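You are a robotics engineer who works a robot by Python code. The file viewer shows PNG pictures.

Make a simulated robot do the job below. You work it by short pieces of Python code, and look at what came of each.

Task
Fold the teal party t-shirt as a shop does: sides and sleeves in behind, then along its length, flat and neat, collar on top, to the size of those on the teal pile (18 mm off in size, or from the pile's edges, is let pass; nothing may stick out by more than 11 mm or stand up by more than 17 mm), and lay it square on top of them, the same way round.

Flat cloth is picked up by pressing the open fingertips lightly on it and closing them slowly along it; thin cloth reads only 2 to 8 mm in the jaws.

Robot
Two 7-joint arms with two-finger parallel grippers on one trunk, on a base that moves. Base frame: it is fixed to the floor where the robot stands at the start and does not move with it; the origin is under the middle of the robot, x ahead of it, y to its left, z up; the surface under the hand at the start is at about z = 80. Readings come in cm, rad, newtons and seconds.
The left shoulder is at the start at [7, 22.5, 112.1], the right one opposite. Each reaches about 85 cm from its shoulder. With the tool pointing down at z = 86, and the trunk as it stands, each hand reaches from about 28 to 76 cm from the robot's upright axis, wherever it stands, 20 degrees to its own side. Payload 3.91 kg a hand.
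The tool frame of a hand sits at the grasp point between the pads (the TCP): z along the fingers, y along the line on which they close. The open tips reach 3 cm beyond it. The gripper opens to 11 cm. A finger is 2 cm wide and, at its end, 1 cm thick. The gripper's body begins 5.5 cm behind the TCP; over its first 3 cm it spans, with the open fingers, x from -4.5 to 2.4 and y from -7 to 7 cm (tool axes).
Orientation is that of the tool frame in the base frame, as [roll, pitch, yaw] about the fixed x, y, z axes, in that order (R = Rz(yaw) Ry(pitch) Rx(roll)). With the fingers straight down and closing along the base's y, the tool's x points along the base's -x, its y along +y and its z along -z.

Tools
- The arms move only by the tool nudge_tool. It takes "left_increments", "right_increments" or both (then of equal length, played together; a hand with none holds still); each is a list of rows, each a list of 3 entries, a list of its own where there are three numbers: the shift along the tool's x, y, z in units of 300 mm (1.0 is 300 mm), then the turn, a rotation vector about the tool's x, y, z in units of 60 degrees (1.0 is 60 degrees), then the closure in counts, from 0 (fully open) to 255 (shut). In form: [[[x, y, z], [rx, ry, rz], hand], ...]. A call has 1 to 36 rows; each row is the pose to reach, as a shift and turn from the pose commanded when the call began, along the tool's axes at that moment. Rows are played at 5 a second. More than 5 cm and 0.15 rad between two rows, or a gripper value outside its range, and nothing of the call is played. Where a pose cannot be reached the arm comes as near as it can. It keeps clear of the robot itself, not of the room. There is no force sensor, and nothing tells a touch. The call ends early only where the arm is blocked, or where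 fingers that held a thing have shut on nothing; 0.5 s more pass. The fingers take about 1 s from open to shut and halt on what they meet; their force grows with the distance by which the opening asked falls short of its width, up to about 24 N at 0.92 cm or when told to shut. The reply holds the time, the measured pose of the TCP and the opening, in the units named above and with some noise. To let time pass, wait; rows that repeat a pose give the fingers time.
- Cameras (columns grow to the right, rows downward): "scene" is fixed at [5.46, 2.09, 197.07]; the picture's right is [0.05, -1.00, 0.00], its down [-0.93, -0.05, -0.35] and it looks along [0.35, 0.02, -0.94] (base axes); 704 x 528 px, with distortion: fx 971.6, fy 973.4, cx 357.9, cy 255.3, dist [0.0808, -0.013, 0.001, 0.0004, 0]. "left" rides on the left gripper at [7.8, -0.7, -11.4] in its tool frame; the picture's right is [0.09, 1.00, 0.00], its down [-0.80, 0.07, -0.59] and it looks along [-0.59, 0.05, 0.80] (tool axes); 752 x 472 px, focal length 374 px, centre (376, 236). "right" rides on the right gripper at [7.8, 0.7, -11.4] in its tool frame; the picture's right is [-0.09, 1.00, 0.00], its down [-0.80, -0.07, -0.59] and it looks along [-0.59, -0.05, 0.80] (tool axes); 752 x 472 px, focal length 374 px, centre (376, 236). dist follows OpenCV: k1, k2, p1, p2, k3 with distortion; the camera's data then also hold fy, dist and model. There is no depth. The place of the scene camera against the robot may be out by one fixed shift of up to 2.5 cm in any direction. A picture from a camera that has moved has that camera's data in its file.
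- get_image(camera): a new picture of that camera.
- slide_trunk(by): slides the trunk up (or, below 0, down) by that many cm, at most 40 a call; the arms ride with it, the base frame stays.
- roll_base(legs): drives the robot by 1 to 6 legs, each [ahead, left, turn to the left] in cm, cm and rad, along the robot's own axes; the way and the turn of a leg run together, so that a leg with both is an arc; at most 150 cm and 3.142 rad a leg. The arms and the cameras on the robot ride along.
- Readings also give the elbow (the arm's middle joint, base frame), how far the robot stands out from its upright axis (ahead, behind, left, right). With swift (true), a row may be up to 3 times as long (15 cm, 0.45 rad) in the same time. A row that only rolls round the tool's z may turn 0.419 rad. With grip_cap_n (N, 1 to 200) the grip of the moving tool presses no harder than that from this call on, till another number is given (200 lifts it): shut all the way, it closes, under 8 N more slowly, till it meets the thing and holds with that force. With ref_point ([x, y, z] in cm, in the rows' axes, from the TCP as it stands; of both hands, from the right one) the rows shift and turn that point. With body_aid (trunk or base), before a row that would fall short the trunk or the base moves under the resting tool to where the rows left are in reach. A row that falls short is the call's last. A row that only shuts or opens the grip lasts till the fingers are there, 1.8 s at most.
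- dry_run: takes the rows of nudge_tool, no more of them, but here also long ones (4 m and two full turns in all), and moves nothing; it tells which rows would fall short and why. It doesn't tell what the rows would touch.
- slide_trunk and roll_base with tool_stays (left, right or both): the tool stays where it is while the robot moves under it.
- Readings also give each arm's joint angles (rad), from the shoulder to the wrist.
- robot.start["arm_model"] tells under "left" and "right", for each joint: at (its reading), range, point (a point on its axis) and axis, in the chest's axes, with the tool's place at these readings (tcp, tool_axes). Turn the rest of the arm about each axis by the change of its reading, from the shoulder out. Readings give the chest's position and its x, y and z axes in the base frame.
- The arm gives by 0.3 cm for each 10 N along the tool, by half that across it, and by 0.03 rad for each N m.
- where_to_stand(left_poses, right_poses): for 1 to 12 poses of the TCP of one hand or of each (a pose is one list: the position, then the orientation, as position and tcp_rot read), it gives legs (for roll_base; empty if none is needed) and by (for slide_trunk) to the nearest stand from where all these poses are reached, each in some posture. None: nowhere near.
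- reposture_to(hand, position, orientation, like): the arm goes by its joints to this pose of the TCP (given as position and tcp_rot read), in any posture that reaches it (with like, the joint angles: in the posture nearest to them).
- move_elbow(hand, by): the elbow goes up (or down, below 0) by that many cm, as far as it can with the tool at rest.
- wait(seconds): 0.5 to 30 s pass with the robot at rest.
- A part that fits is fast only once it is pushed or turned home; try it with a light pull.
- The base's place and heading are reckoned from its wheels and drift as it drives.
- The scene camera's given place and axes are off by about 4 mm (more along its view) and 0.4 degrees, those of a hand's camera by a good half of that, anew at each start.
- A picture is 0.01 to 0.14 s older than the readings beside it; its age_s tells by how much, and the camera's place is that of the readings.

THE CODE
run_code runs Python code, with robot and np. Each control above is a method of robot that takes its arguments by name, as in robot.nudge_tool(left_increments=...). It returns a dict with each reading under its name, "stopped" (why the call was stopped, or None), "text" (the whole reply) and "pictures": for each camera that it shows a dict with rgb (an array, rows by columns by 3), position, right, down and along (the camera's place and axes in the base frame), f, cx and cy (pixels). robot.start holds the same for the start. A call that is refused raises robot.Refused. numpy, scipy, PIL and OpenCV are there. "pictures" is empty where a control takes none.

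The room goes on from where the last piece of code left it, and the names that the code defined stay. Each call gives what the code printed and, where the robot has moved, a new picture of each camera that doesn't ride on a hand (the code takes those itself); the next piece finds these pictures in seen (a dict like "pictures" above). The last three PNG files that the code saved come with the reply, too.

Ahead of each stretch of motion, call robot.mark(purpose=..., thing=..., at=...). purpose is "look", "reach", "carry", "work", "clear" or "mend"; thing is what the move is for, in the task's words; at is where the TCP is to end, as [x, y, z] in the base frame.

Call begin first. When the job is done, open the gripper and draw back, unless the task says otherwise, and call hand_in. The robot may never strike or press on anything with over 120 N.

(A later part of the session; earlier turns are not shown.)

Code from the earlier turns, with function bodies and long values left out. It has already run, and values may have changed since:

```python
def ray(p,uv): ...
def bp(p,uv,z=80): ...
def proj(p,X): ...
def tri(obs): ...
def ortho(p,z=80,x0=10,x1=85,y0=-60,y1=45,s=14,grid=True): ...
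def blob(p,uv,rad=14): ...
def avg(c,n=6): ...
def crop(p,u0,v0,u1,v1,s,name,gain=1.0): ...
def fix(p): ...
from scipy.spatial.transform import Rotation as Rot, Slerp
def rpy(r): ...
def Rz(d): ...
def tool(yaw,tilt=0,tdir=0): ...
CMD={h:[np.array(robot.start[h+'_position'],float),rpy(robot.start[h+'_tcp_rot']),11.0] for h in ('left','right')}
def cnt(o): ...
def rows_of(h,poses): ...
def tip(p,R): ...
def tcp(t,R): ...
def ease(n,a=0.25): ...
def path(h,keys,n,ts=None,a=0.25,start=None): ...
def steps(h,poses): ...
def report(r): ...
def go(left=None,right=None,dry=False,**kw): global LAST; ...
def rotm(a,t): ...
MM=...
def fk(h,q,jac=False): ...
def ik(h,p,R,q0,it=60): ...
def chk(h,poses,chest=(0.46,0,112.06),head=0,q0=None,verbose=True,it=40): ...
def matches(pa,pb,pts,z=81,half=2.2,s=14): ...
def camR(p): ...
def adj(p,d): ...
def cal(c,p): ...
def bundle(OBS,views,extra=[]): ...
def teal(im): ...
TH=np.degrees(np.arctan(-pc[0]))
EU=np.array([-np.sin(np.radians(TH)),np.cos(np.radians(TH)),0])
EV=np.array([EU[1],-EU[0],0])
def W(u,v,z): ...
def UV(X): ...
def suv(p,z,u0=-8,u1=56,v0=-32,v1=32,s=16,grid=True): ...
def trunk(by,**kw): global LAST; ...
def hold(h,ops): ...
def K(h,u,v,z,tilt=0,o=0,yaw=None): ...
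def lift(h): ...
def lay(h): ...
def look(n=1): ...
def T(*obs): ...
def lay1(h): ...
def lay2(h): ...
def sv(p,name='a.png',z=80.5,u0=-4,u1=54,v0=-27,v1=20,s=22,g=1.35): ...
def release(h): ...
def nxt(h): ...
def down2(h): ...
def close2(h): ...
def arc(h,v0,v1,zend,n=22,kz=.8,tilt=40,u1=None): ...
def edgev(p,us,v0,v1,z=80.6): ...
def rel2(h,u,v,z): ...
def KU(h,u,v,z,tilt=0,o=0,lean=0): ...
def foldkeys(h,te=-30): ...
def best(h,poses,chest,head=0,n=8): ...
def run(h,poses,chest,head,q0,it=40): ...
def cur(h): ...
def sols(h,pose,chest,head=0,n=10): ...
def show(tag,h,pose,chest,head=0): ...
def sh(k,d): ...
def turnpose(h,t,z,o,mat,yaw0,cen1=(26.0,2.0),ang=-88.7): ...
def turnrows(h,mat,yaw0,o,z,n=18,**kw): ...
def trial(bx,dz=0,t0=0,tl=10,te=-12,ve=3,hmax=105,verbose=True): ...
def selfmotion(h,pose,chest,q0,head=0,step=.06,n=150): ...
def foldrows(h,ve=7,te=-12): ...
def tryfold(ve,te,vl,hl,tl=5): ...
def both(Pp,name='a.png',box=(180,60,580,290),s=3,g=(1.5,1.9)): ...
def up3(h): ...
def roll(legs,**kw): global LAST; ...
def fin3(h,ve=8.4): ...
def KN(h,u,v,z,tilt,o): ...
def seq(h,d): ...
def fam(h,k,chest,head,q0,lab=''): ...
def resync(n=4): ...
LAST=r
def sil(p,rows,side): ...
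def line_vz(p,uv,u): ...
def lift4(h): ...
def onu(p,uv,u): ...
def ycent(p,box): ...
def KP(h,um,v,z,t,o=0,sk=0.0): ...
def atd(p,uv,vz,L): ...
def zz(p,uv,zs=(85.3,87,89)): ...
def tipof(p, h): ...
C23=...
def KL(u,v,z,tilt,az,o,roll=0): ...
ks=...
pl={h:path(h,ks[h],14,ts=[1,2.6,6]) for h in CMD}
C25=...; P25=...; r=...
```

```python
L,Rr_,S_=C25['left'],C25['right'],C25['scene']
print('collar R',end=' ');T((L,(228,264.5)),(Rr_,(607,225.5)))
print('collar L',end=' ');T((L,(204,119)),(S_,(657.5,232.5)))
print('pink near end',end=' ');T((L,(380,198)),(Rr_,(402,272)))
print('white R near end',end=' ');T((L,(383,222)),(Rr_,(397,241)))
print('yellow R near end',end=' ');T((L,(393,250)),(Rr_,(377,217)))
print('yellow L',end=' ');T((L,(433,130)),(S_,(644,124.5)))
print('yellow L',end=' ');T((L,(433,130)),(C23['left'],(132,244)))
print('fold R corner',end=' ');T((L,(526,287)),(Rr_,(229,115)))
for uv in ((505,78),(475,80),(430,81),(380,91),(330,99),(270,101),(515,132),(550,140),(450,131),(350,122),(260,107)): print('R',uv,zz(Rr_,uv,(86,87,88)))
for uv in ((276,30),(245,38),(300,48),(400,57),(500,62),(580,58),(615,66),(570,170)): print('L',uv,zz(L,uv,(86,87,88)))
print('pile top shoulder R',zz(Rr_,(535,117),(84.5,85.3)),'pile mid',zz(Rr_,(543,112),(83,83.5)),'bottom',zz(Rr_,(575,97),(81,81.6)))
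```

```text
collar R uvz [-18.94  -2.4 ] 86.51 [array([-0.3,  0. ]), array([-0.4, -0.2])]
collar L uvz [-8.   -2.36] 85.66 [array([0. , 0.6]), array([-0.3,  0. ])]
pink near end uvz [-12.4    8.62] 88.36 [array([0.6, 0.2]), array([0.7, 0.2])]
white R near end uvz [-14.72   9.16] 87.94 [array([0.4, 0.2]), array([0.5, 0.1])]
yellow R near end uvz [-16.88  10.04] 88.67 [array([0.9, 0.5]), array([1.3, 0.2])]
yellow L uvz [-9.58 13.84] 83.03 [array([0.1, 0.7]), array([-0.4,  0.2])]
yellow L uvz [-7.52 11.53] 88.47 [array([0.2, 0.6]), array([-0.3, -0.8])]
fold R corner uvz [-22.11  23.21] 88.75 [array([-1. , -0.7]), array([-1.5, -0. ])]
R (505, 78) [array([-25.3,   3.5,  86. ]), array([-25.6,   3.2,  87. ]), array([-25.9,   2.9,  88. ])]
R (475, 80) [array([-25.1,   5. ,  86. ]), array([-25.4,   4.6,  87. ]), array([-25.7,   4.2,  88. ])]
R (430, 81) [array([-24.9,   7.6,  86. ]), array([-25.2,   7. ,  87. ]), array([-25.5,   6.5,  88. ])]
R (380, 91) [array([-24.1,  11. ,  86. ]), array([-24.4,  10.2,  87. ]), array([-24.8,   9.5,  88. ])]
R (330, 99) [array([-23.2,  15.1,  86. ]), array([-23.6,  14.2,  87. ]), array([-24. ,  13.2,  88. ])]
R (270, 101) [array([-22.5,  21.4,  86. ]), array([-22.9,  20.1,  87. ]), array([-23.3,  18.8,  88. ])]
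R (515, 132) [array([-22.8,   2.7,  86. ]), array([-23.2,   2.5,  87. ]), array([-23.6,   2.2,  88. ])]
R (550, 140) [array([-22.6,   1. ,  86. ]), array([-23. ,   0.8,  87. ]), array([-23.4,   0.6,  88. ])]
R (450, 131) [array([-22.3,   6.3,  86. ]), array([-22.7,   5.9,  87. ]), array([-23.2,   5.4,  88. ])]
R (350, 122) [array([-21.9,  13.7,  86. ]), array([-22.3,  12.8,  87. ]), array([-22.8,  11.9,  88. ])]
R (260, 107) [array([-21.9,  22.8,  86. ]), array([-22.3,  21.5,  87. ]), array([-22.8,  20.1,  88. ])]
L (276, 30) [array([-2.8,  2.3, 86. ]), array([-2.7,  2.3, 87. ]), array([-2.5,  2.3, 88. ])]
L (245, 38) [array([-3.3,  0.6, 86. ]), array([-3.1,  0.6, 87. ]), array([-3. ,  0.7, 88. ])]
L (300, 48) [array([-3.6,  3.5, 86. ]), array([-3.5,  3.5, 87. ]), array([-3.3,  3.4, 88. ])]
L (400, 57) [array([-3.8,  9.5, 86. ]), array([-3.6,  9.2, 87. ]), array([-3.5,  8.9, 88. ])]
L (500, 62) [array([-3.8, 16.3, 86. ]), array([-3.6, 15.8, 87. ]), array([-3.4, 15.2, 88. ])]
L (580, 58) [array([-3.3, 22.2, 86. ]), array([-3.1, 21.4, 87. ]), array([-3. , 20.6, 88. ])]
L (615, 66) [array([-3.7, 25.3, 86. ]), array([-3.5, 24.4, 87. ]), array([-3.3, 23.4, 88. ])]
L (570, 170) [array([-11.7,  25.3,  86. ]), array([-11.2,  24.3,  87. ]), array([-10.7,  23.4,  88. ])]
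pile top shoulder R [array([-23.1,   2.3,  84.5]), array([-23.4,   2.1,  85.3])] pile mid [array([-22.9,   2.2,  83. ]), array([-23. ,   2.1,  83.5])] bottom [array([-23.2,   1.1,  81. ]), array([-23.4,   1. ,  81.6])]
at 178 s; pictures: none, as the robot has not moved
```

```python
qL=np.array(LAST['left_joint angles']);qR=np.array(LAST['right_joint angles']);ch=np.array(LAST['chest position']);print(ch)
def KY(u,v,z,yaw,tilt,az,o):
    R=tool(yaw+TH,tilt,TH+az);return (tcp(W(u,v,z),R),R,o)
for c,hd in ((ch,0),(ch+[-8,0,0],0),(ch+[-4,0,0],-17),(ch+[0,0,6],0)):
    print('---',c,hd)
    for t in (55,65):
        chk('right',[K('right',-22,-1,90,t),K('right',-22,5.5,87.6,t),K('right',-18,5.5,87.6,t)],chest=c,head=hd,q0=qR)
    chk('left',[KY(-14,4,94,-45,5,-90,4),KY(-22,1.2,86.3,0,0,-90,4),KY(-17,6,94,0,0,-90,0)],chest=c,head=hd,q0=qL)
    chk('left',[K('left',-21.5,1.2,86.5,12),K('left',-17,6,94,0)],chest=c,head=hd,q0=qL)
```

```text
[ 12.65 -27.84 127.28]
--- [ 12.65 -27.84 127.28] 0
right [ 52.56 -46.65  91.72] err 0.00 margin 0.20 j4 [-0.61  0.58 -0.33  2.31  0.34 -0.68 -1.28] elbow [  6.28 -66.13 105.2 ]
right [ 59.03 -46.    89.32] err 0.00 margin 0.41 j4 [-0.32  0.59 -0.44  2.1   0.26 -0.72 -1.13] elbow [ 13.16 -66.46 102.65]
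right [ 58.63 -42.02  89.32] err 0.00 margin 0.43 j4 [-0.2   0.58 -0.65  2.08  0.46 -0.77 -1.22] elbow [ 15.62 -65.83 101.78]
right [ 52.3  -46.68  91.27] err 0.00 margin 0.26 j4 [-0.67  0.55 -0.36  2.25  0.42 -0.38 -1.34] elbow [  4.63 -65.39 105.72]
right [ 58.77 -46.03  88.87] err 0.00 margin 0.47 j4 [-0.38  0.56 -0.47  2.05  0.4  -0.45 -1.23] elbow [ 11.35 -65.56 102.58]
right [ 58.37 -42.05  88.87] err 0.00 margin 0.49 j4 [-0.29  0.53 -0.64  2.03  0.55 -0.48 -1.31] elbow [ 13.13 -64.42 101.44]
left [ 59.16 -37.69  96.99] err 0.00 margin 0.29 j5 [ 1.72 -0.08 -1.91  1.31 -1.17  0.24  2.31] elbow [ 48.72  -9.55 131.1 ]
left [ 57.2  -46.19  89.3 ] err 2.39 margin 0.00 j2 [ 1.19 -0.4  -1.4   0.63 -1.47 -0.45  2.67] elbow [ 44.24 -18.9  117.67]
left [ 61.47 -40.73  97.  ] err 0.00 margin 0.00 j5 [ 1.54 -0.3  -1.7   0.84 -1.47  0.06  2.81] elbow [ 47.26 -16.07 126.34]
left [ 56.53 -45.75  89.43] err 0.00 margin 0.00 j2 [ 1.35 -0.4  -1.75  0.92 -1.35 -0.32  1.42] elbow [ 45.3  -18.89 121.11]
left [ 61.47 -40.73  97.  ] err 0.00 margin 0.08 j5 [ 1.61 -0.3  -1.83  0.89 -1.38  0.21  1.31] elbow [ 47.22 -16.2  128.14]
--- [  4.65 -27.84 127.28] 0
right [ 52.56 -46.65  91.72] err 0.00 margin 0.38 j4 [-0.32  0.47 -0.29  2.13  0.11 -0.78 -1.18] elbow [  4.5  -63.51 101.11]
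right [ 59.03 -46.    89.32] err 0.00 margin 0.63 j4 [-0.07  0.49 -0.41  1.89  0.07 -0.75 -1.06] elbow [ 11.31 -63.7  100.37]
right [ 58.63 -42.02  89.32] err 0.00 margin 0.64 j4 [ 0.02  0.5  -0.6   1.88  0.23 -0.8  -1.07] elbow [ 13.5  -63.83 100.53]
right [ 52.3  -46.68  91.27] err 0.00 margin 0.43 j4 [-0.4   0.46 -0.33  2.09  0.26 -0.5  -1.28] elbow [  2.53 -63.1  101.49]
right [ 58.77 -46.03  88.87] err 0.00 margin 0.66 j4 [-0.14  0.47 -0.44  1.85  0.24 -0.5  -1.17] elbow [  9.41 -63.2  100.18]
right [ 58.37 -42.05  88.87] err 0.00 margin 0.68 j4 [-0.06  0.46 -0.61  1.84  0.39 -0.54 -1.2 ] elbow [ 11.18 -62.63  99.87]
left [ 59.16 -37.69  96.99] err 0.00 margin 0.16 j2 [ 1.68 -0.24 -2.02  0.85 -1.19  0.42  2.04] elbow [ 39.81 -14.25 129.68]
left [ 57.2  -46.19  89.3 ] err 11.41 margin 0.00 j2 [ 1.44 -0.4  -2.11  0.63 -1.33  0.42  2.75] elbow [ 37.79 -18.66 122.97]
left [ 61.47 -40.73  97.  ] err 3.90 margin 0.00 j2 [ 1.68 -0.4  -2.22  0.64 -1.21  0.65  2.81] elbow [ 38.15 -18.54 129.12]
left [ 56.53 -45.75  89.43] err 0.72 margin 0.00 j2 [ 0.71 -0.4  -0.69  0.87 -0.62 -1.5  -0.07] elbow [ 30.19 -18.26 107.93]
left [ 61.47 -40.73  97.  ] err 2.82 margin 0.00 j2 [ 0.71 -0.4  -0.56  1.05  0.26 -1.76 -1.05] elbow [ 30.27 -18.05 107.88]
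--- [  8.65 -27.84 127.28] -17
right [ 52.56 -46.65  91.72] err 0.00 margin 0.46 j4 [-0.1   0.44 -0.62  2.05  0.09 -0.8  -1.23] elbow [  3.99 -62.17  99.62]
right [ 59.03 -46.    89.32] err 0.00 margin 0.72 j4 [ 0.14  0.38 -0.72  1.79  0.04 -0.76 -1.11] elbow [ 10.66 -62.32  99.44]
right [ 58.63 -42.02  89.32] err 0.00 margin 0.73 j4 [ 0.21  0.37 -0.9   1.78  0.19 -0.8  -1.1 ] elbow [ 12.59 -62.51  99.75]
right [ 52.3  -46.68  91.27] err 0.00 margin 0.50 j4 [-0.2   0.42 -0.61  2.01  0.19 -0.53 -1.34] elbow [  1.42 -60.78  99.63]
right [ 58.77 -46.03  88.87] err 0.00 margin 0.75 j4 [ 0.05  0.37 -0.72  1.76  0.19 -0.5  -1.23] elbow [  8.36 -61.21  98.93]
right [ 58.37 -42.05  88.87] err 0.00 margin 0.75 j2 [ 0.1   0.35 -0.88  1.75  0.33 -0.54 -1.25] elbow [  9.95 -60.91  98.87]
left [ 59.16 -37.69  96.99] err 0.00 margin 0.31 j5 [ 1.75  0.33 -1.97  1.51 -1.16  0.19  2.38] elbow [ 51.2  -9.  131.8]
left [ 57.2  -46.19  89.3 ] err 0.00 margin 0.03 j7 [ 1.39 -0.03 -1.7   0.97 -1.37 -0.08  2.97] elbow [ 48.75 -19.57 121.67]
left [ 61.47 -40.73  97.  ] err 0.00 margin 0.02 j5 [ 1.56  0.16 -1.7   1.14 -1.45  0.05  2.95] elbow [ 50.91 -14.37 126.87]
left [ 56.53 -45.75  89.43] err 0.00 margin 0.29 j5 [ 1.58 -0.05 -2.02  1.24 -1.18 -0.06  1.72] elbow [ 49.05 -20.21 126.77]
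left [ 61.47 -40.73  97.  ] err 0.00 margin 0.27 j5 [ 1.76  0.11 -2.05  1.23 -1.2   0.33  1.53] elbow [ 50.25 -15.47 132.23]
--- [ 12.65 -27.84 133.28] 0
right [ 52.56 -46.65  91.72] err 0.00 margin 0.38 j4 [-0.58  0.53 -0.38  2.13  0.34 -0.53 -1.27] elbow [  6.47 -64.95 110.3 ]
right [ 59.03 -46.    89.32] err 0.00 margin 0.59 j4 [-0.3   0.54 -0.48  1.92  0.29 -0.56 -1.15] elbow [ 13.15 -64.96 107.73]
right [ 58.63 -42.02  89.32] err 0.00 margin 0.61 j4 [-0.22  0.52 -0.66  1.91  0.44 -0.61 -1.2 ] elbow [ 15.08 -64.21 106.94]
right [ 52.3  -46.68  91.27] err 0.00 margin 0.46 j4 [-0.62  0.49 -0.4   2.06  0.41 -0.24 -1.32] elbow [  5.14 -63.9  110.43]
right [ 58.77 -46.03  88.87] err 0.00 margin 0.66 j4 [-0.35  0.49 -0.49  1.85  0.39 -0.3  -1.22] elbow [ 11.62 -63.73 107.47]
right [ 58.37 -42.05  88.87] err 0.00 margin 0.68 j4 [-0.29  0.46 -0.64  1.83  0.52 -0.33 -1.26] elbow [ 13.11 -62.71 106.58]
left [ 59.16 -37.69  96.99] err 0.00 margin 0.30 j2 [ 1.57 -0.1  -1.94  1.23 -1.13  0.14  2.24] elbow [ 48.85 -10.21 132.75]
left [ 57.2  -46.19  89.3 ] err 1.15 margin 0.00 j2 [ 0.48 -0.4  -0.67  0.96 -0.48 -1.54  1.34] elbow [ 33.16 -18.22 110.03]
left [ 61.47 -40.73  97.  ] err 0.00 margin 0.00 j2 [ 0.51 -0.4  -0.56  1.14 -0.1  -1.78  0.87] elbow [ 34.12 -17.97 110.49]
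left [ 56.53 -45.75  89.43] err 0.00 margin 0.01 j2 [ 1.06 -0.4  -1.51  0.74 -1.27 -0.69  1.11] elbow [ 42.76 -18.77 120.35]
left [ 61.47 -40.73  97.  ] err 0.00 margin 0.04 j5 [ 1.37 -0.33 -1.64  0.7  -1.43 -0.12  1.13] elbow [ 46.39 -16.9  127.77]
at 178 s; pictures: none, as the robot has not moved
```

```python
def KF(h,u,v,z,tilt,o,lean=0):
    """key by the inner tip corner of the far finger; lean swings the tips toward -u"""
    R=tool((-90 if h=='left' else 90)+TH,tilt,TH);R=Rot.from_rotvec(-EV*np.radians(lean))*R
    y=R.apply([0,1,0]);y=y*np.sign(y@EV)
    return (tcp(W(u,v,z)-y*o/2,R),R,o)
print(KF('left',0,0,0,0,0,10)[1].apply([0,0,1])@EU)
def KR(u,v,z,tilt,az,o=0):
    """right hand by the lower finger's outer tip edge"""
    R=tool(90+TH+az,tilt,TH+az);y=R.apply([0,1,0]);y=y*np.sign(y[2])
    return (tcp(W(u,v,z)+y*(o/2+1.0),R),R,o)
Lk=[KF('left',-12,4,94,11,3.8,3),KF('left',-21.2,2.5,90,10,3.8,4),KF('left',-21.2,2.5,87.0,10,3.8,4),KF('left',-21.2,2.5,87.0,10,.3,4),KF('left',-19.2,5.8,94,0,0,8),KF('left',-19.2,5.8,94,0,0,8),KF('left',-19.2,5.8,94,0,0,8),KF('left',-19.2,5.8,94,0,0,8)]
Rk=[KR(-23,-5,89,52,8),KR(-22.5,-8,85.5,58,12),KR(-22.5,-8,85.5,58,12),KR(-22.5,-8,85.5,58,12),KR(-22.5,-8,85.5,58,12),KR(-22.5,-1,88,58,15),KR(-22,5,86.6,58,15),KR(-18,5,86.6,58,15)]
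r=go(Lk,Rk,dry=True)
```

```text
-0.1736481776669304
left max step [10.08  0.19]
right max step [11.66  0.33]
every row is in reach
at 178 s; pictures: scene
```

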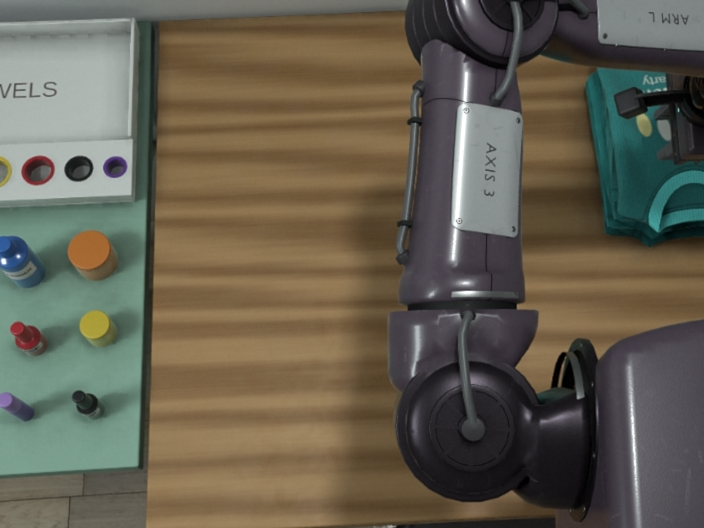

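```python
def track(h,poses,q0,chest):
    q=np.array(q0,float);lo,hi=MM[h]['rng'].T;out=[]
    for p,R,*_ in poses:
        for _ in range(8):
            pp,RR,J,pts=fk(h,q,True)
            e=np.r_[p-chest-pp,20*Rot.from_matrix(R.as_matrix()@RR.T).as_rotvec()]
            q=np.clip(q+J.T@np.linalg.solve(J@J.T+.5*np.eye(6),e),lo,hi)
        out.append((q.copy(),pts[3]+chest,pts[5]+chest,np.linalg.norm(e)))
    return out
ks={'left':[KF('left',-9,6,95.5,12,3.8,1),KF('left',-17,3.3,93,10,3.8,3),KF('left',-21.2,2.5,90.3,10,3.8,4)],
    'right':[KR(-23,-2,90.5,48,5,2),KR(-22.5,-6.5,87,56,10,.5),KR(-22.5,-7.5,85.8,58,12,0)]}
pl={'left':path('left',ks['left'],18,ts=[2.5,5,7]),'right':path('right',ks['right'],18,ts=[2.5,5,7])}
for h,q in (('left',qL),('right',qR)):
    for o in track(h,pl[h],q,ch)[2::3]: print(h,o[0].round(2),o[1].round(0),o[2].round(0),round(o[3],2))
r=go(pl['left'],pl['right'],dry=True)
```

```text
left [ 1.83  0.07 -1.96  1.62 -1.2   0.04  1.64] [ 48.  -5. 134.] [ 56. -31. 117.] 0.0
left [ 1.82  0.04 -1.95  1.61 -1.2   0.02  1.67] [ 48.  -6. 134.] [ 55. -32. 117.] 0.0
left [ 1.78 -0.05 -1.94  1.55 -1.19  0.03  1.7 ] [ 49.  -9. 133.] [ 54. -36. 116.] 0.0
left [ 1.73 -0.21 -1.94  1.38 -1.17  0.05  1.71] [ 48. -13. 131.] [ 53. -40. 114.] 0.0
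left [ 1.68 -0.32 -1.97  1.25 -1.15  0.05  1.7 ] [ 47. -16. 130.] [ 53. -43. 112.] 0.0
left [ 1.65 -0.36 -1.99  1.19 -1.13  0.05  1.69] [ 47. -18. 129.] [ 53. -44. 112.] 0.0
right [-0.27 -0.02  0.03  2.25 -0.35 -1.31 -1.36] [ 13. -50.  98.] [ 47. -49. 110.] 0.0
right [-0.51 -0.03  0.09  2.35 -0.4  -1.03 -1.39] [  6. -50. 100.] [ 41. -50. 108.] 0.0
right [-0.73 -0.02  0.14  2.38 -0.43 -0.73 -1.43] [  1. -50. 104.] [ 36. -51. 104.] 0.0
right [-0.86 -0.01  0.18  2.32 -0.45 -0.45 -1.48] [ -2. -50. 106.] [ 33. -52. 100.] 0.0
right [-0.89  0.    0.19  2.29 -0.46 -0.36 -1.5 ] [ -3. -51. 107.] [ 32. -53.  99.] 0.0
right [-0.9   0.01  0.2   2.27 -0.47 -0.33 -1.5 ] [ -3. -51. 107.] [ 31. -53.  98.] 0.0
left max step [2.02 0.01]
right max step [1.57 0.05]
every row is in reach
at 178 s; pictures: scene
```

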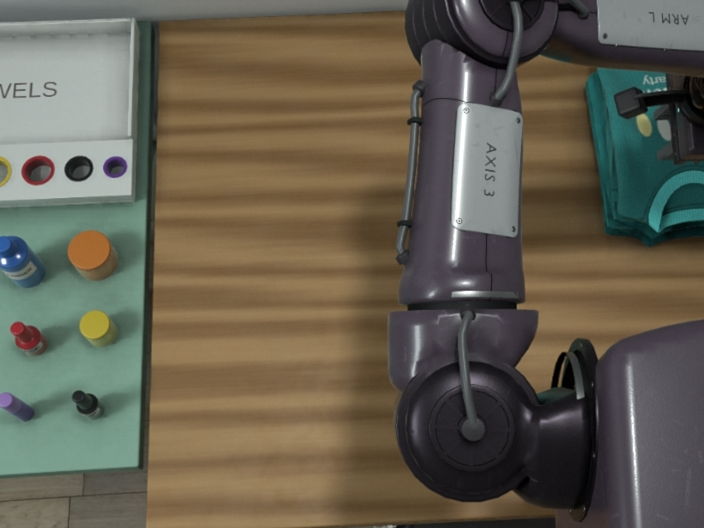

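```python
robot.mark(purpose="mend",thing="side flap that slid out at the hem of the teal party t-shirt",at=[float(x) for x in pl['left'][-1][0]])
r=go(pl['left'],pl['right'])
P26=look(6); C26={c:cal(c,P26[c]) for c in P26}
```

```text
t 182.1 stopped None
left [ 55.95 -45.28  92.84] err [-0.06  0.04 -0.08] rot err [0.64 0.35 0.18] open 3.6 q [1.642, -0.361, -1.967, 1.183, -1.159, 0.04, 1.684] elbow [46.6, -17.5, 128.6]
right [ 46.66 -48.16  88.4 ] err [-0.01  0.    0.16] rot err [ 0.33 -0.09  0.09] open 0.0 q [-0.881, -0.105, 0.262, 2.276, -0.579, -0.335, -1.543] elbow [-2.6, -47.7, 106.9]
[]
at 182 s; pictures: scene, s.png, h.png
```

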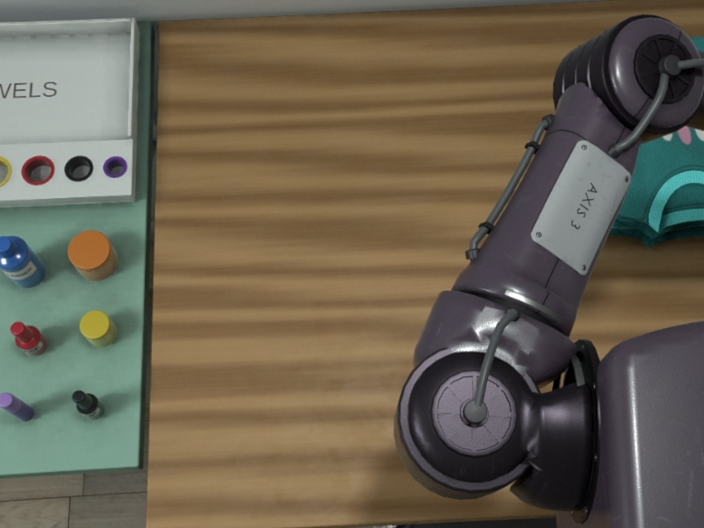

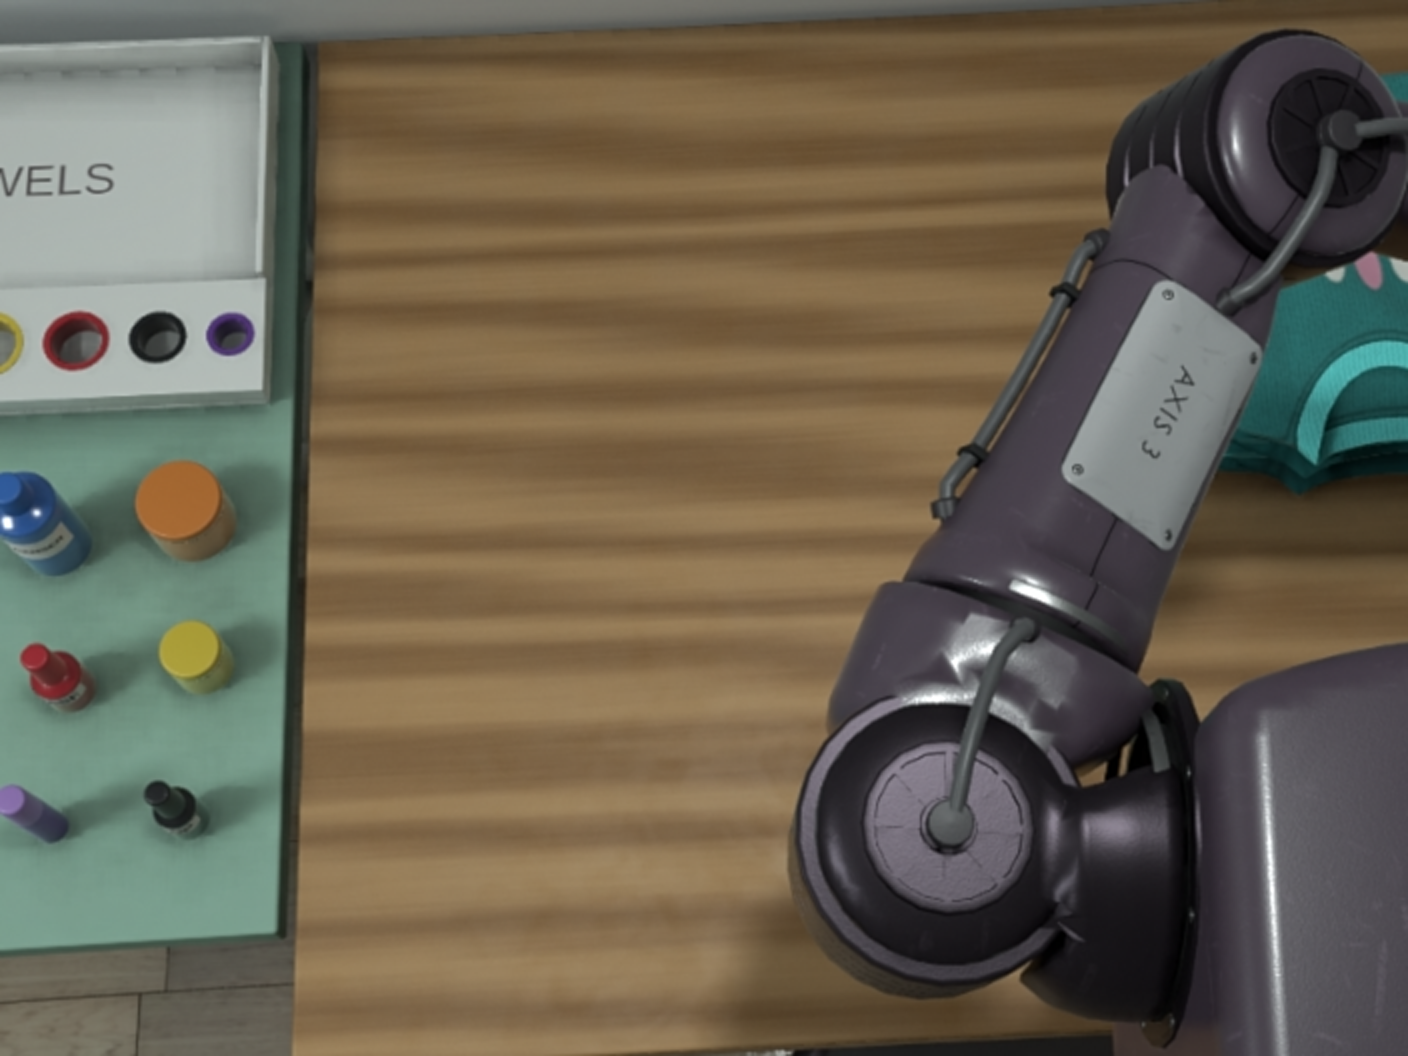

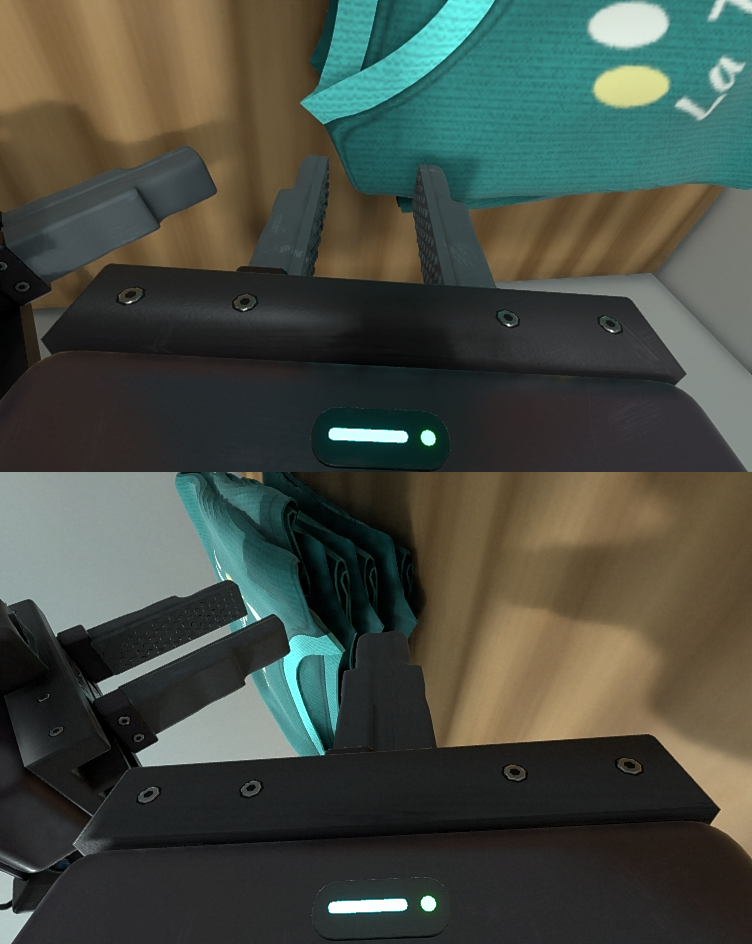

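```python
crop(P26['right'],170,0,440,230,5,'a.png',2.8)
crop(P26['left'],270,50,520,250,5,'b.png',1.6)
L,Rr_=C26['left'],C26['right']
print('collar R',end=' ');T((L,(300,103)),(C25['right'],(607,225.5)),(C25['left'],(228,264.5)))
print('collar seam',end=' ');T((L,(325,124)),(C25['right'],(586,211)))
print('yellow R',end=' ');T((L,(631,87)),(C25['right'],(358,210)))
print('white R',end=' ');T((L,(629,25)),(C25['right'],(376,234.5)))
print('hem corner',end=' ');T((L,(404,212)),(C25['right'],(505,78)))
```

```text
collar R uvz [-19.    -2.41] 86.55 [array([ 0.2, -2. ]), array([-0. , -0.7]), array([-0.4,  0.9])]
collar seam uvz [-19.81  -1.37] 87.07 [array([-0.8, -0.1]), array([-0.8, -0.1])]
yellow R uvz [-16.95  11.78] 88.75 [array([-2.8, -0.5]), array([-1.6,  0.4])]
white R uvz [-14.74  10.94] 88.05 [array([-1. , -0.1]), array([-0.5,  0.1])]
hem corner uvz [-25.42   3.43] 86.35 [array([0., 0.]), array([0.1, 0. ])]
at 182 s; pictures: a.png, b.png
```

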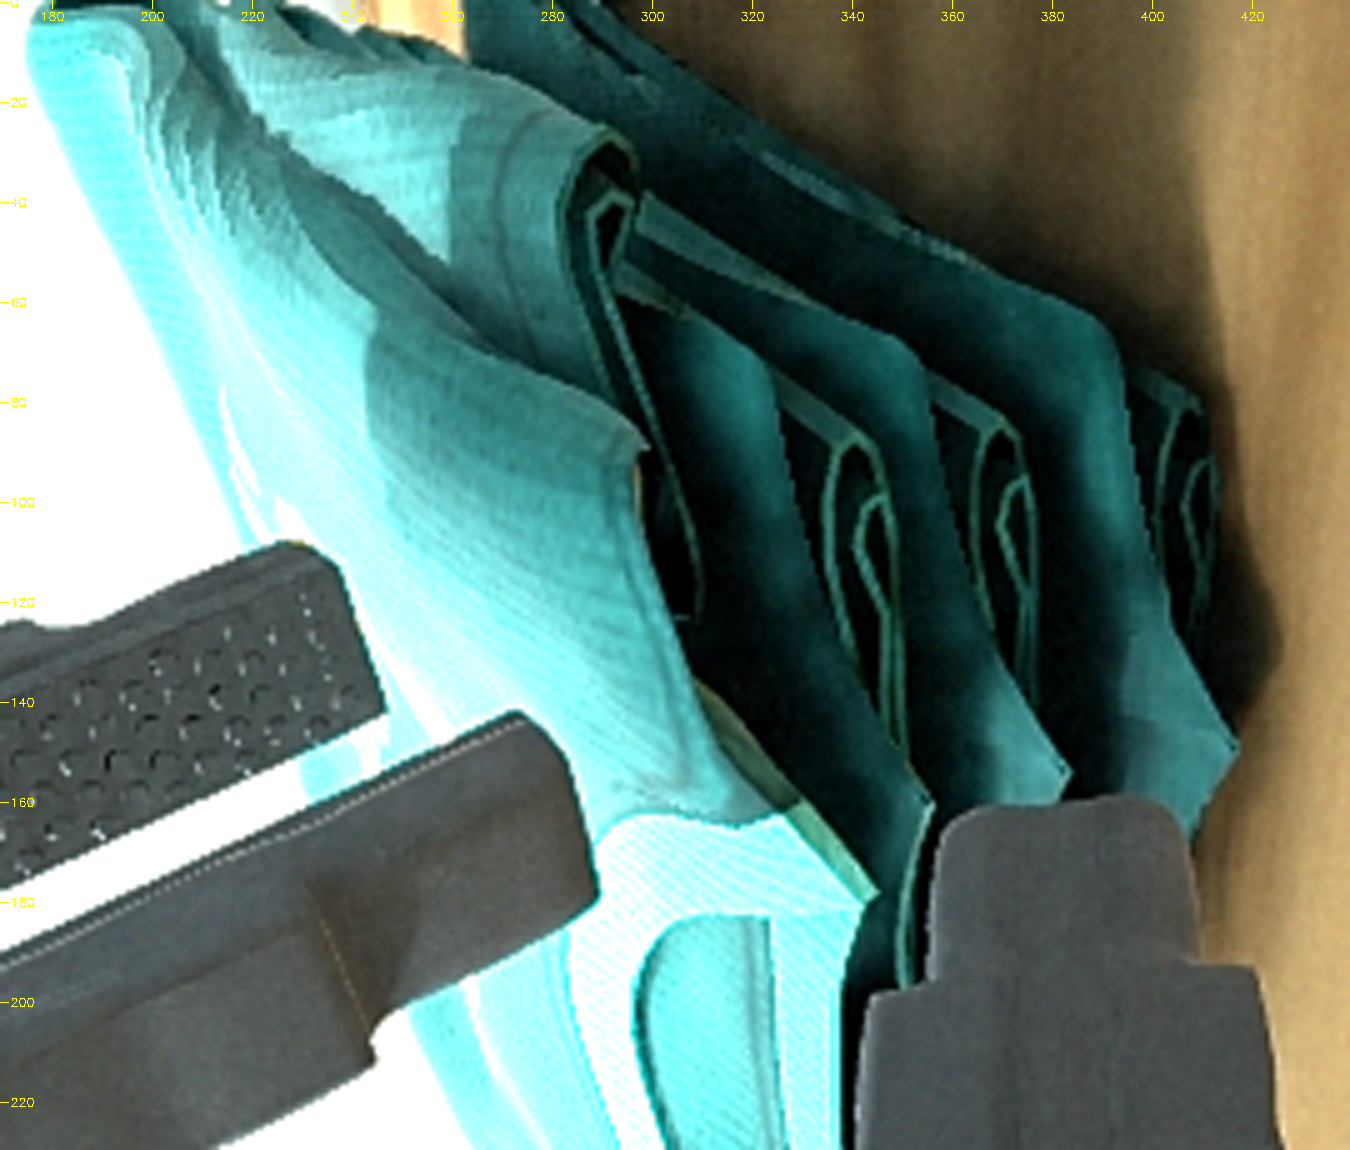

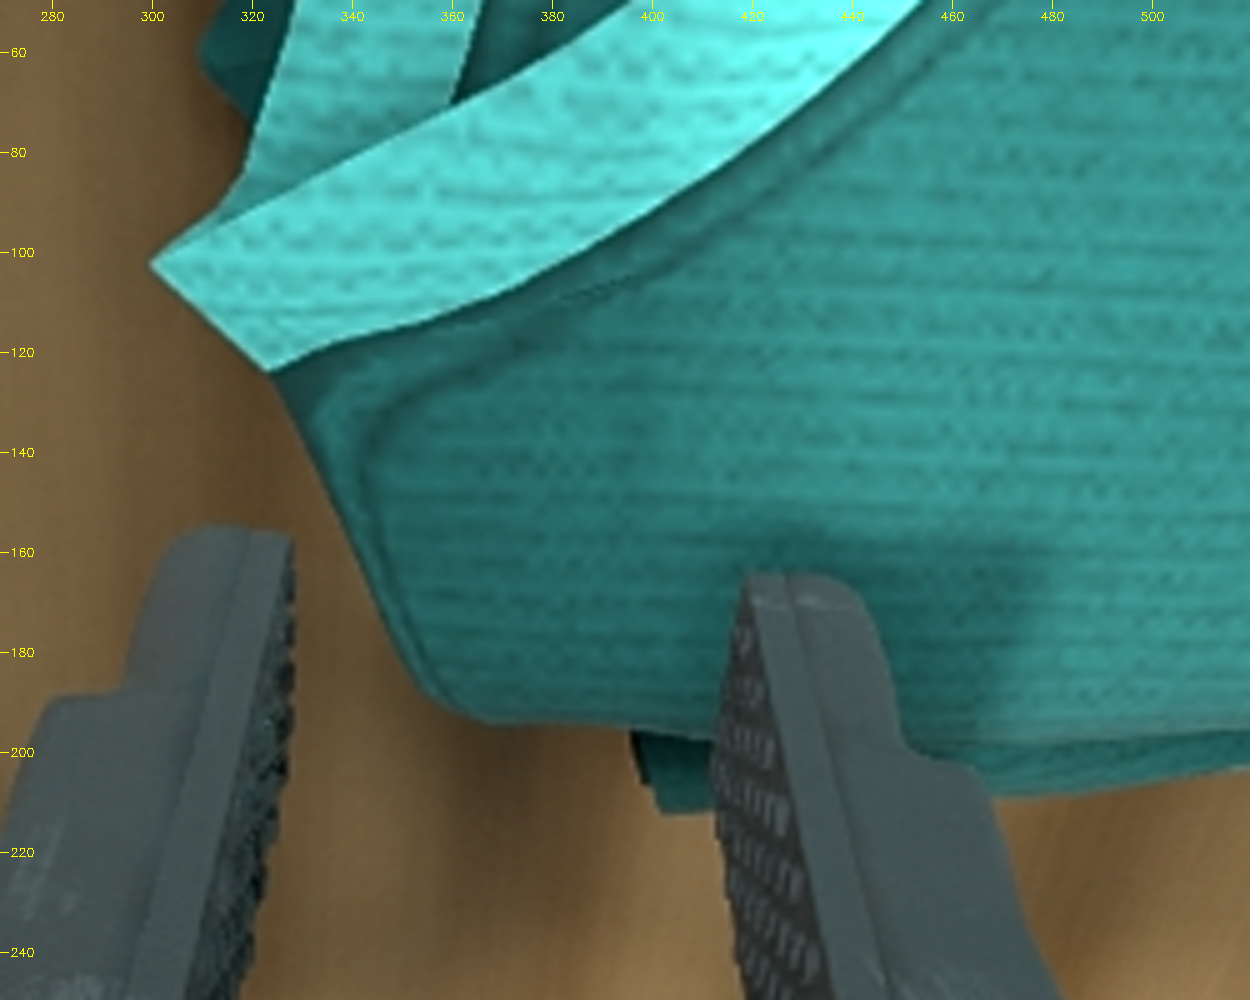

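```python
def onv(p,uv,v):
    o=np.array(p['position']);d=ray(p,uv)[0];t=(v-UV(o)[0,1])/(d@EV);X=o+d*t;return np.r_[UV(X)[0],X[2]].round(2)
print(UV(Rr_['position']),Rr_['position'][2])
print('hem tip',end=' ');T((Rr_,(291,27)),(C25['right'],(505,78)),(L,(402,212)))
print('collar tip',end=' ');T((Rr_,(345,178)),(L,(300,103)))
print('collar seam',end=' ');T((Rr_,(327,163)),(L,(325,124)))
print('shoulder corner',end=' ');T((Rr_,(296,92)),(L,(356,187)))
print('shoulder mid',end=' ');T((Rr_,(305,130)),(L,(339,153)))
for nm,uv,vs in (('loop top',(281,45),(3.2,)),('loop bottom',(297,42),(3.0,3.3)),('flap top',(288,77),(2.4,2.8)),('inner',(299,80),(2.2,2.6)),('inner end',(309,118),(1.5,2,2.5)),('pile shoulder',(322,72),(1.6,2.1)),('pile hem loop top',(335,110),(.8,1.2)),('pile hem loop bottom',(349,110),(.8,1.2)),('pile collar tip',(356,160),(-1.4,-1,0))):
    print(nm,[onv(Rr_,uv,v) for v in vs])
```

```text
[[-32.41 -17.53]] 94.06875938097195
hem tip uvz [-25.4    3.37] 86.28 [array([-1.3, -1.1]), array([2., 0.]), array([ 0.8, -0.9])]
collar tip uvz [-19.14  -2.42] 86.42 [array([0. , 0.1]), array([0. , 0.1])]
collar seam uvz [-19.8   -1.37] 87.01 [array([-0.7, -0.8]), array([-0.9, -1. ])]
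shoulder corner uvz [-23.15   0.37] 87.43 [array([2.6, 2.4]), array([1.8, 2.9])]
shoulder mid uvz [-21.29  -0.5 ] 87.49 [array([3.8, 4. ]), array([3.6, 5. ])]
loop top [array([-24.61,   3.2 ,  86.98])]
loop bottom [array([-24.68,   3.  ,  86.13]), array([-24.56,   3.3 ,  86.01])]
flap top [array([-23.22,   2.4 ,  87.15]), array([-23.03,   2.8 ,  87.01])]
inner [array([-23.01,   2.2 ,  86.61]), array([-22.82,   2.6 ,  86.46])]
inner end [array([-21.01,   1.5 ,  86.58]), array([-20.71,   2.  ,  86.38]), array([-20.41,   2.5 ,  86.19])]
pile shoulder [array([-23.42,   1.6 ,  85.44]), array([-23.19,   2.1 ,  85.21])]
pile hem loop top [array([-21.46,   0.8 ,  85.19]), array([-21.22,   1.2 ,  85.  ])]
pile hem loop bottom [array([-21.21,   0.8 ,  84.27]), array([-20.97,   1.2 ,  84.06])]
pile collar tip [array([-19.28,  -1.4 ,  85.11]), array([-18.95,  -1.  ,  84.89]), array([-18.13,   0.  ,  84.34])]
at 182 s; pictures: none, as the robot has not moved
```

```python
pl=path('left',[KF('left',-21.5,2.15,88.6,9,3.7,4),KF('left',-21.5,2.1,86.85,8.5,3.7,4)],7)
r=go(pl,None,dry=True)
if 'every row' in r['text']:
    robot.mark(purpose="mend",thing="right shoulder of the teal party t-shirt",at=[float(x) for x in pl[-1][0]])
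    r=go(pl,None)
    P27=look(4); C27={c:cal(c,P27[c]) for c in P27}
    crop(P27['right'],170,0,440,230,5,'a.png',2.8)
```

```text
left max step [0.62 0.01]
every row is in reach
t 183.8 stopped None
left [ 55.71 -45.61  89.57] err [-0.05  0.03  0.03] rot err [ 0.29 -0.1  -0.2 ] open 3.62 q [1.508, -0.363, -1.936, 1.096, -1.175, -0.052, 1.588] elbow [46.5, -17.5, 125.0]
right [ 46.65 -48.15  88.42] err [-0.02  0.01  0.18] rot err [ 0.33 -0.09  0.09] open 0.0 q [-0.881, -0.101, 0.262, 2.278, -0.578, -0.335, -1.541] elbow [-2.6, -47.7, 106.9]
[]
at 184 s; pictures: scene, s.png, h.png, a.png
```

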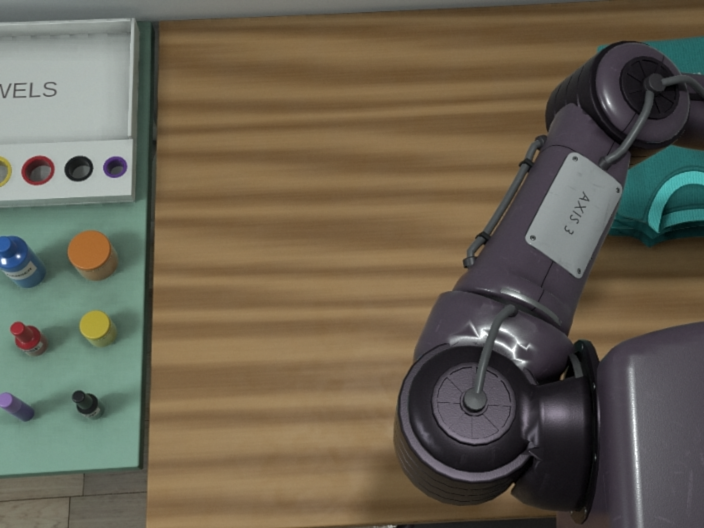

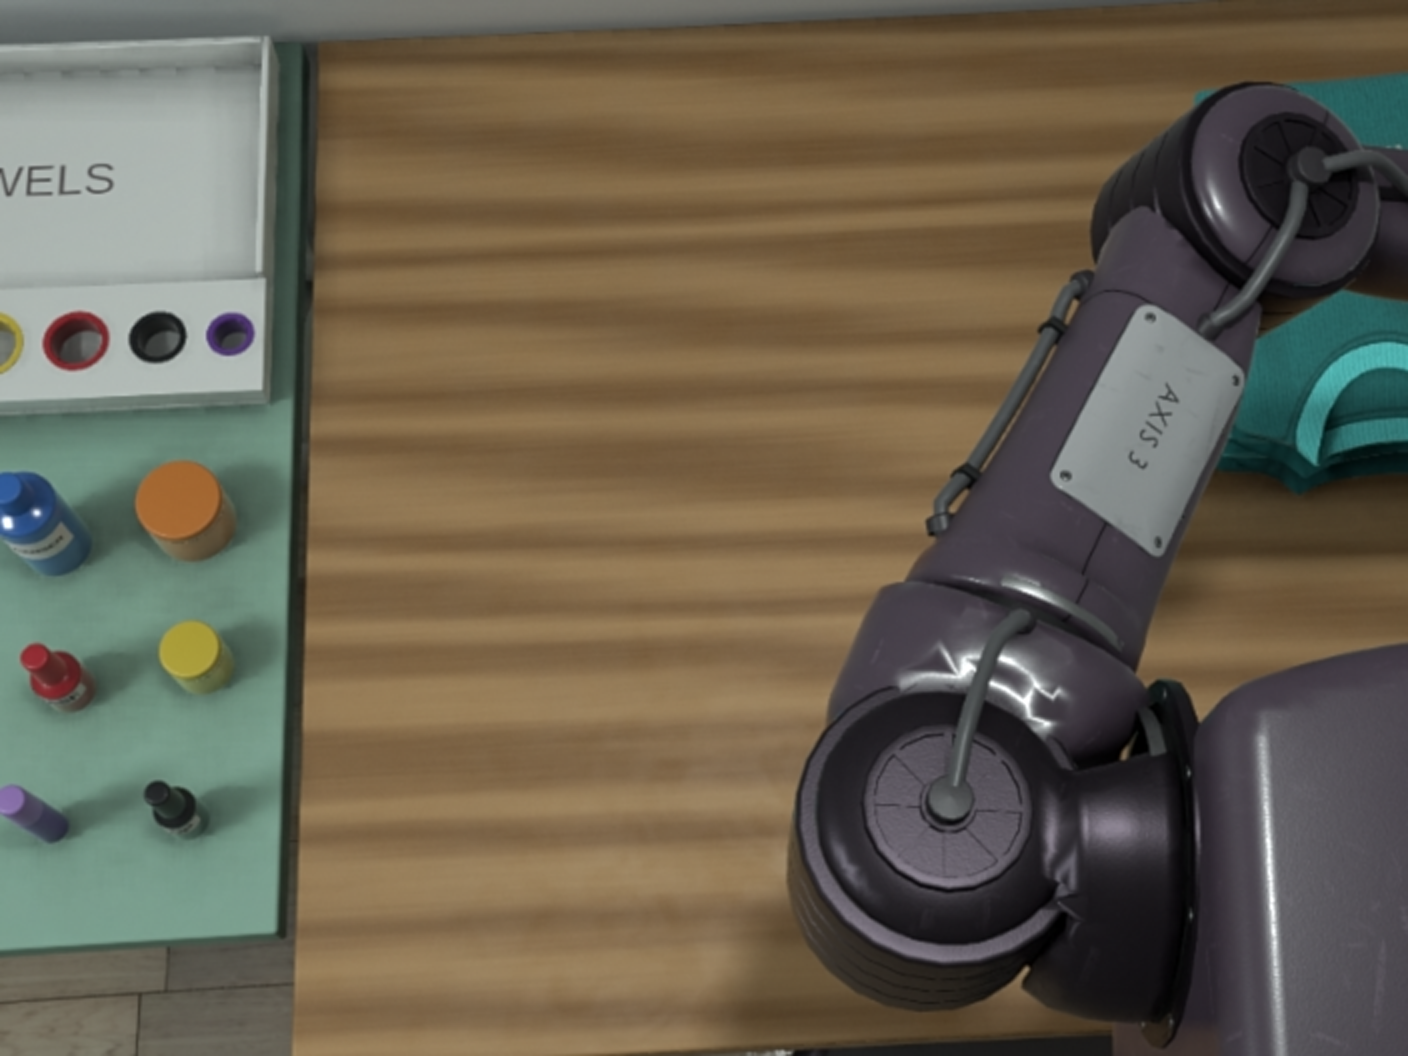

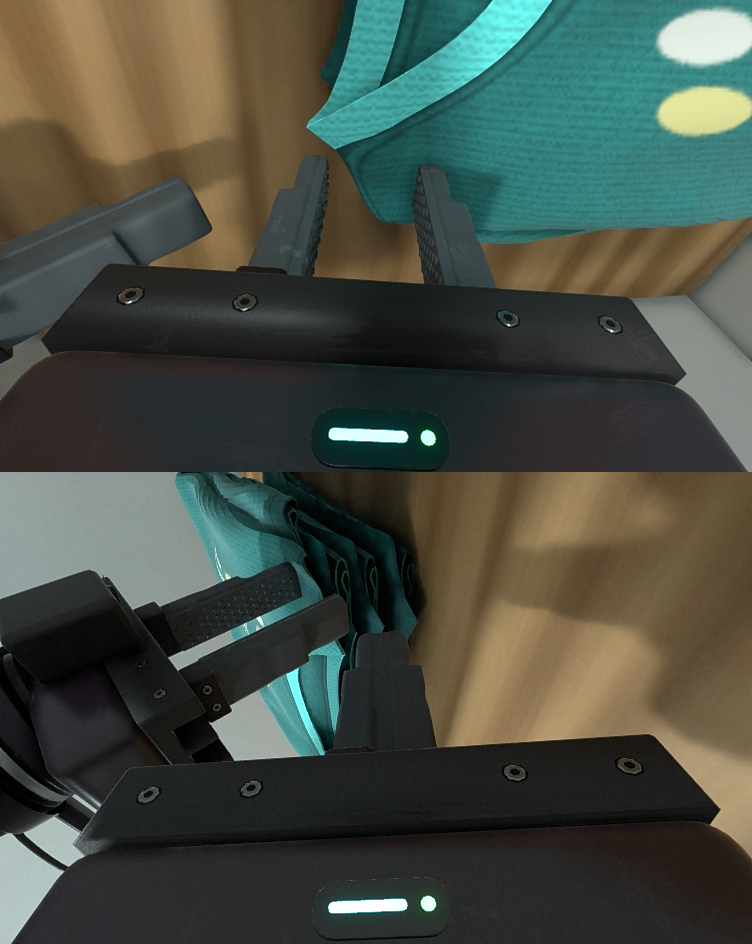

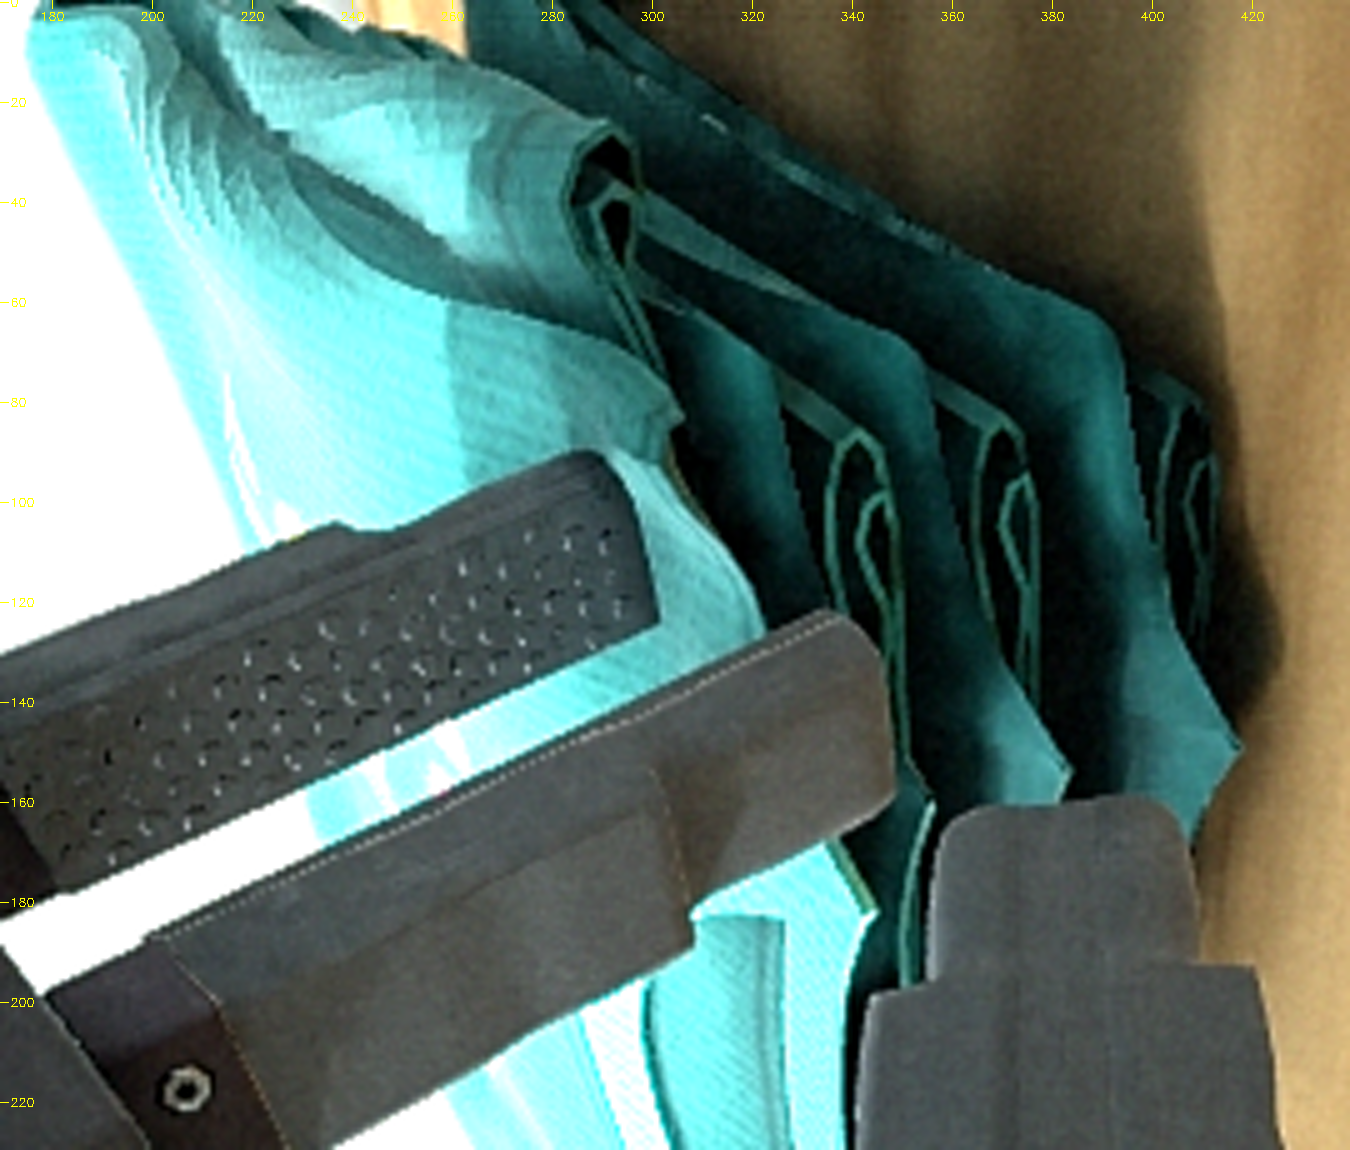

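```python
L,Rr_=C27['left'],C27['right']
print('edge',end=' ');T((Rr_,(321,122)),(L,(357,186)))
for uv in ((321,122),(316,110),(305,96),(305,83)): print(uv,[onv(Rr_,uv,v) for v in (-.6,0,.6)])
for uv in ((337,148),(350,172),(362,196),(378,218)): print('L',uv,zz(L,uv,(86.3,86.8)))
print('near finger outer corners',[onv(Rr_,uv,-2.5) for uv in ((340,123),(348,158))],'far inner',[onv(Rr_,uv,2.1) for uv in ((292,93),(301,123))])
crop(P27['left'],270,90,520,270,5,'b.png',1.6)
```

```text
edge uvz [-21.68  -0.43] 86.66 [array([0.8, 0.7]), array([0.8, 1. ])]
(321, 122) [array([-21.84,  -0.6 ,  86.78]), array([-21.46,   0.  ,  86.52]), array([-21.09,   0.6 ,  86.26])]
(316, 110) [array([-22.59,  -0.6 ,  86.99]), array([-22.24,   0.  ,  86.74]), array([-21.9 ,   0.6 ,  86.49])]
(305, 96) [array([-23.48,  -0.6 ,  87.5 ]), array([-23.17,   0.  ,  87.26]), array([-22.85,   0.6 ,  87.03])]
(305, 83) [array([-24.12,  -0.6 ,  87.41]), array([-23.83,  -0.  ,  87.17]), array([-23.54,   0.6 ,  86.94])]
L (337, 148) [array([-20. ,  -1.3,  86.3]), array([-19.8,  -1.4,  86.8])]
L (350, 172) [array([-21.2,  -0.8,  86.3]), array([-20.9,  -0.8,  86.8])]
L (362, 196) [array([-22.4,  -0.1,  86.3]), array([-22.1,  -0.2,  86.8])]
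L (378, 218) [array([-23.7,   0.7,  86.3]), array([-23.3,   0.6,  86.8])]
near finger outer corners [array([-22.67,  -2.5 ,  86.59]), array([-20.47,  -2.5 ,  86.24])] far inner [array([-22.42,   2.1 ,  87.19]), array([-20.47,   2.1 ,  86.92])]
at 184 s; pictures: b.png
```

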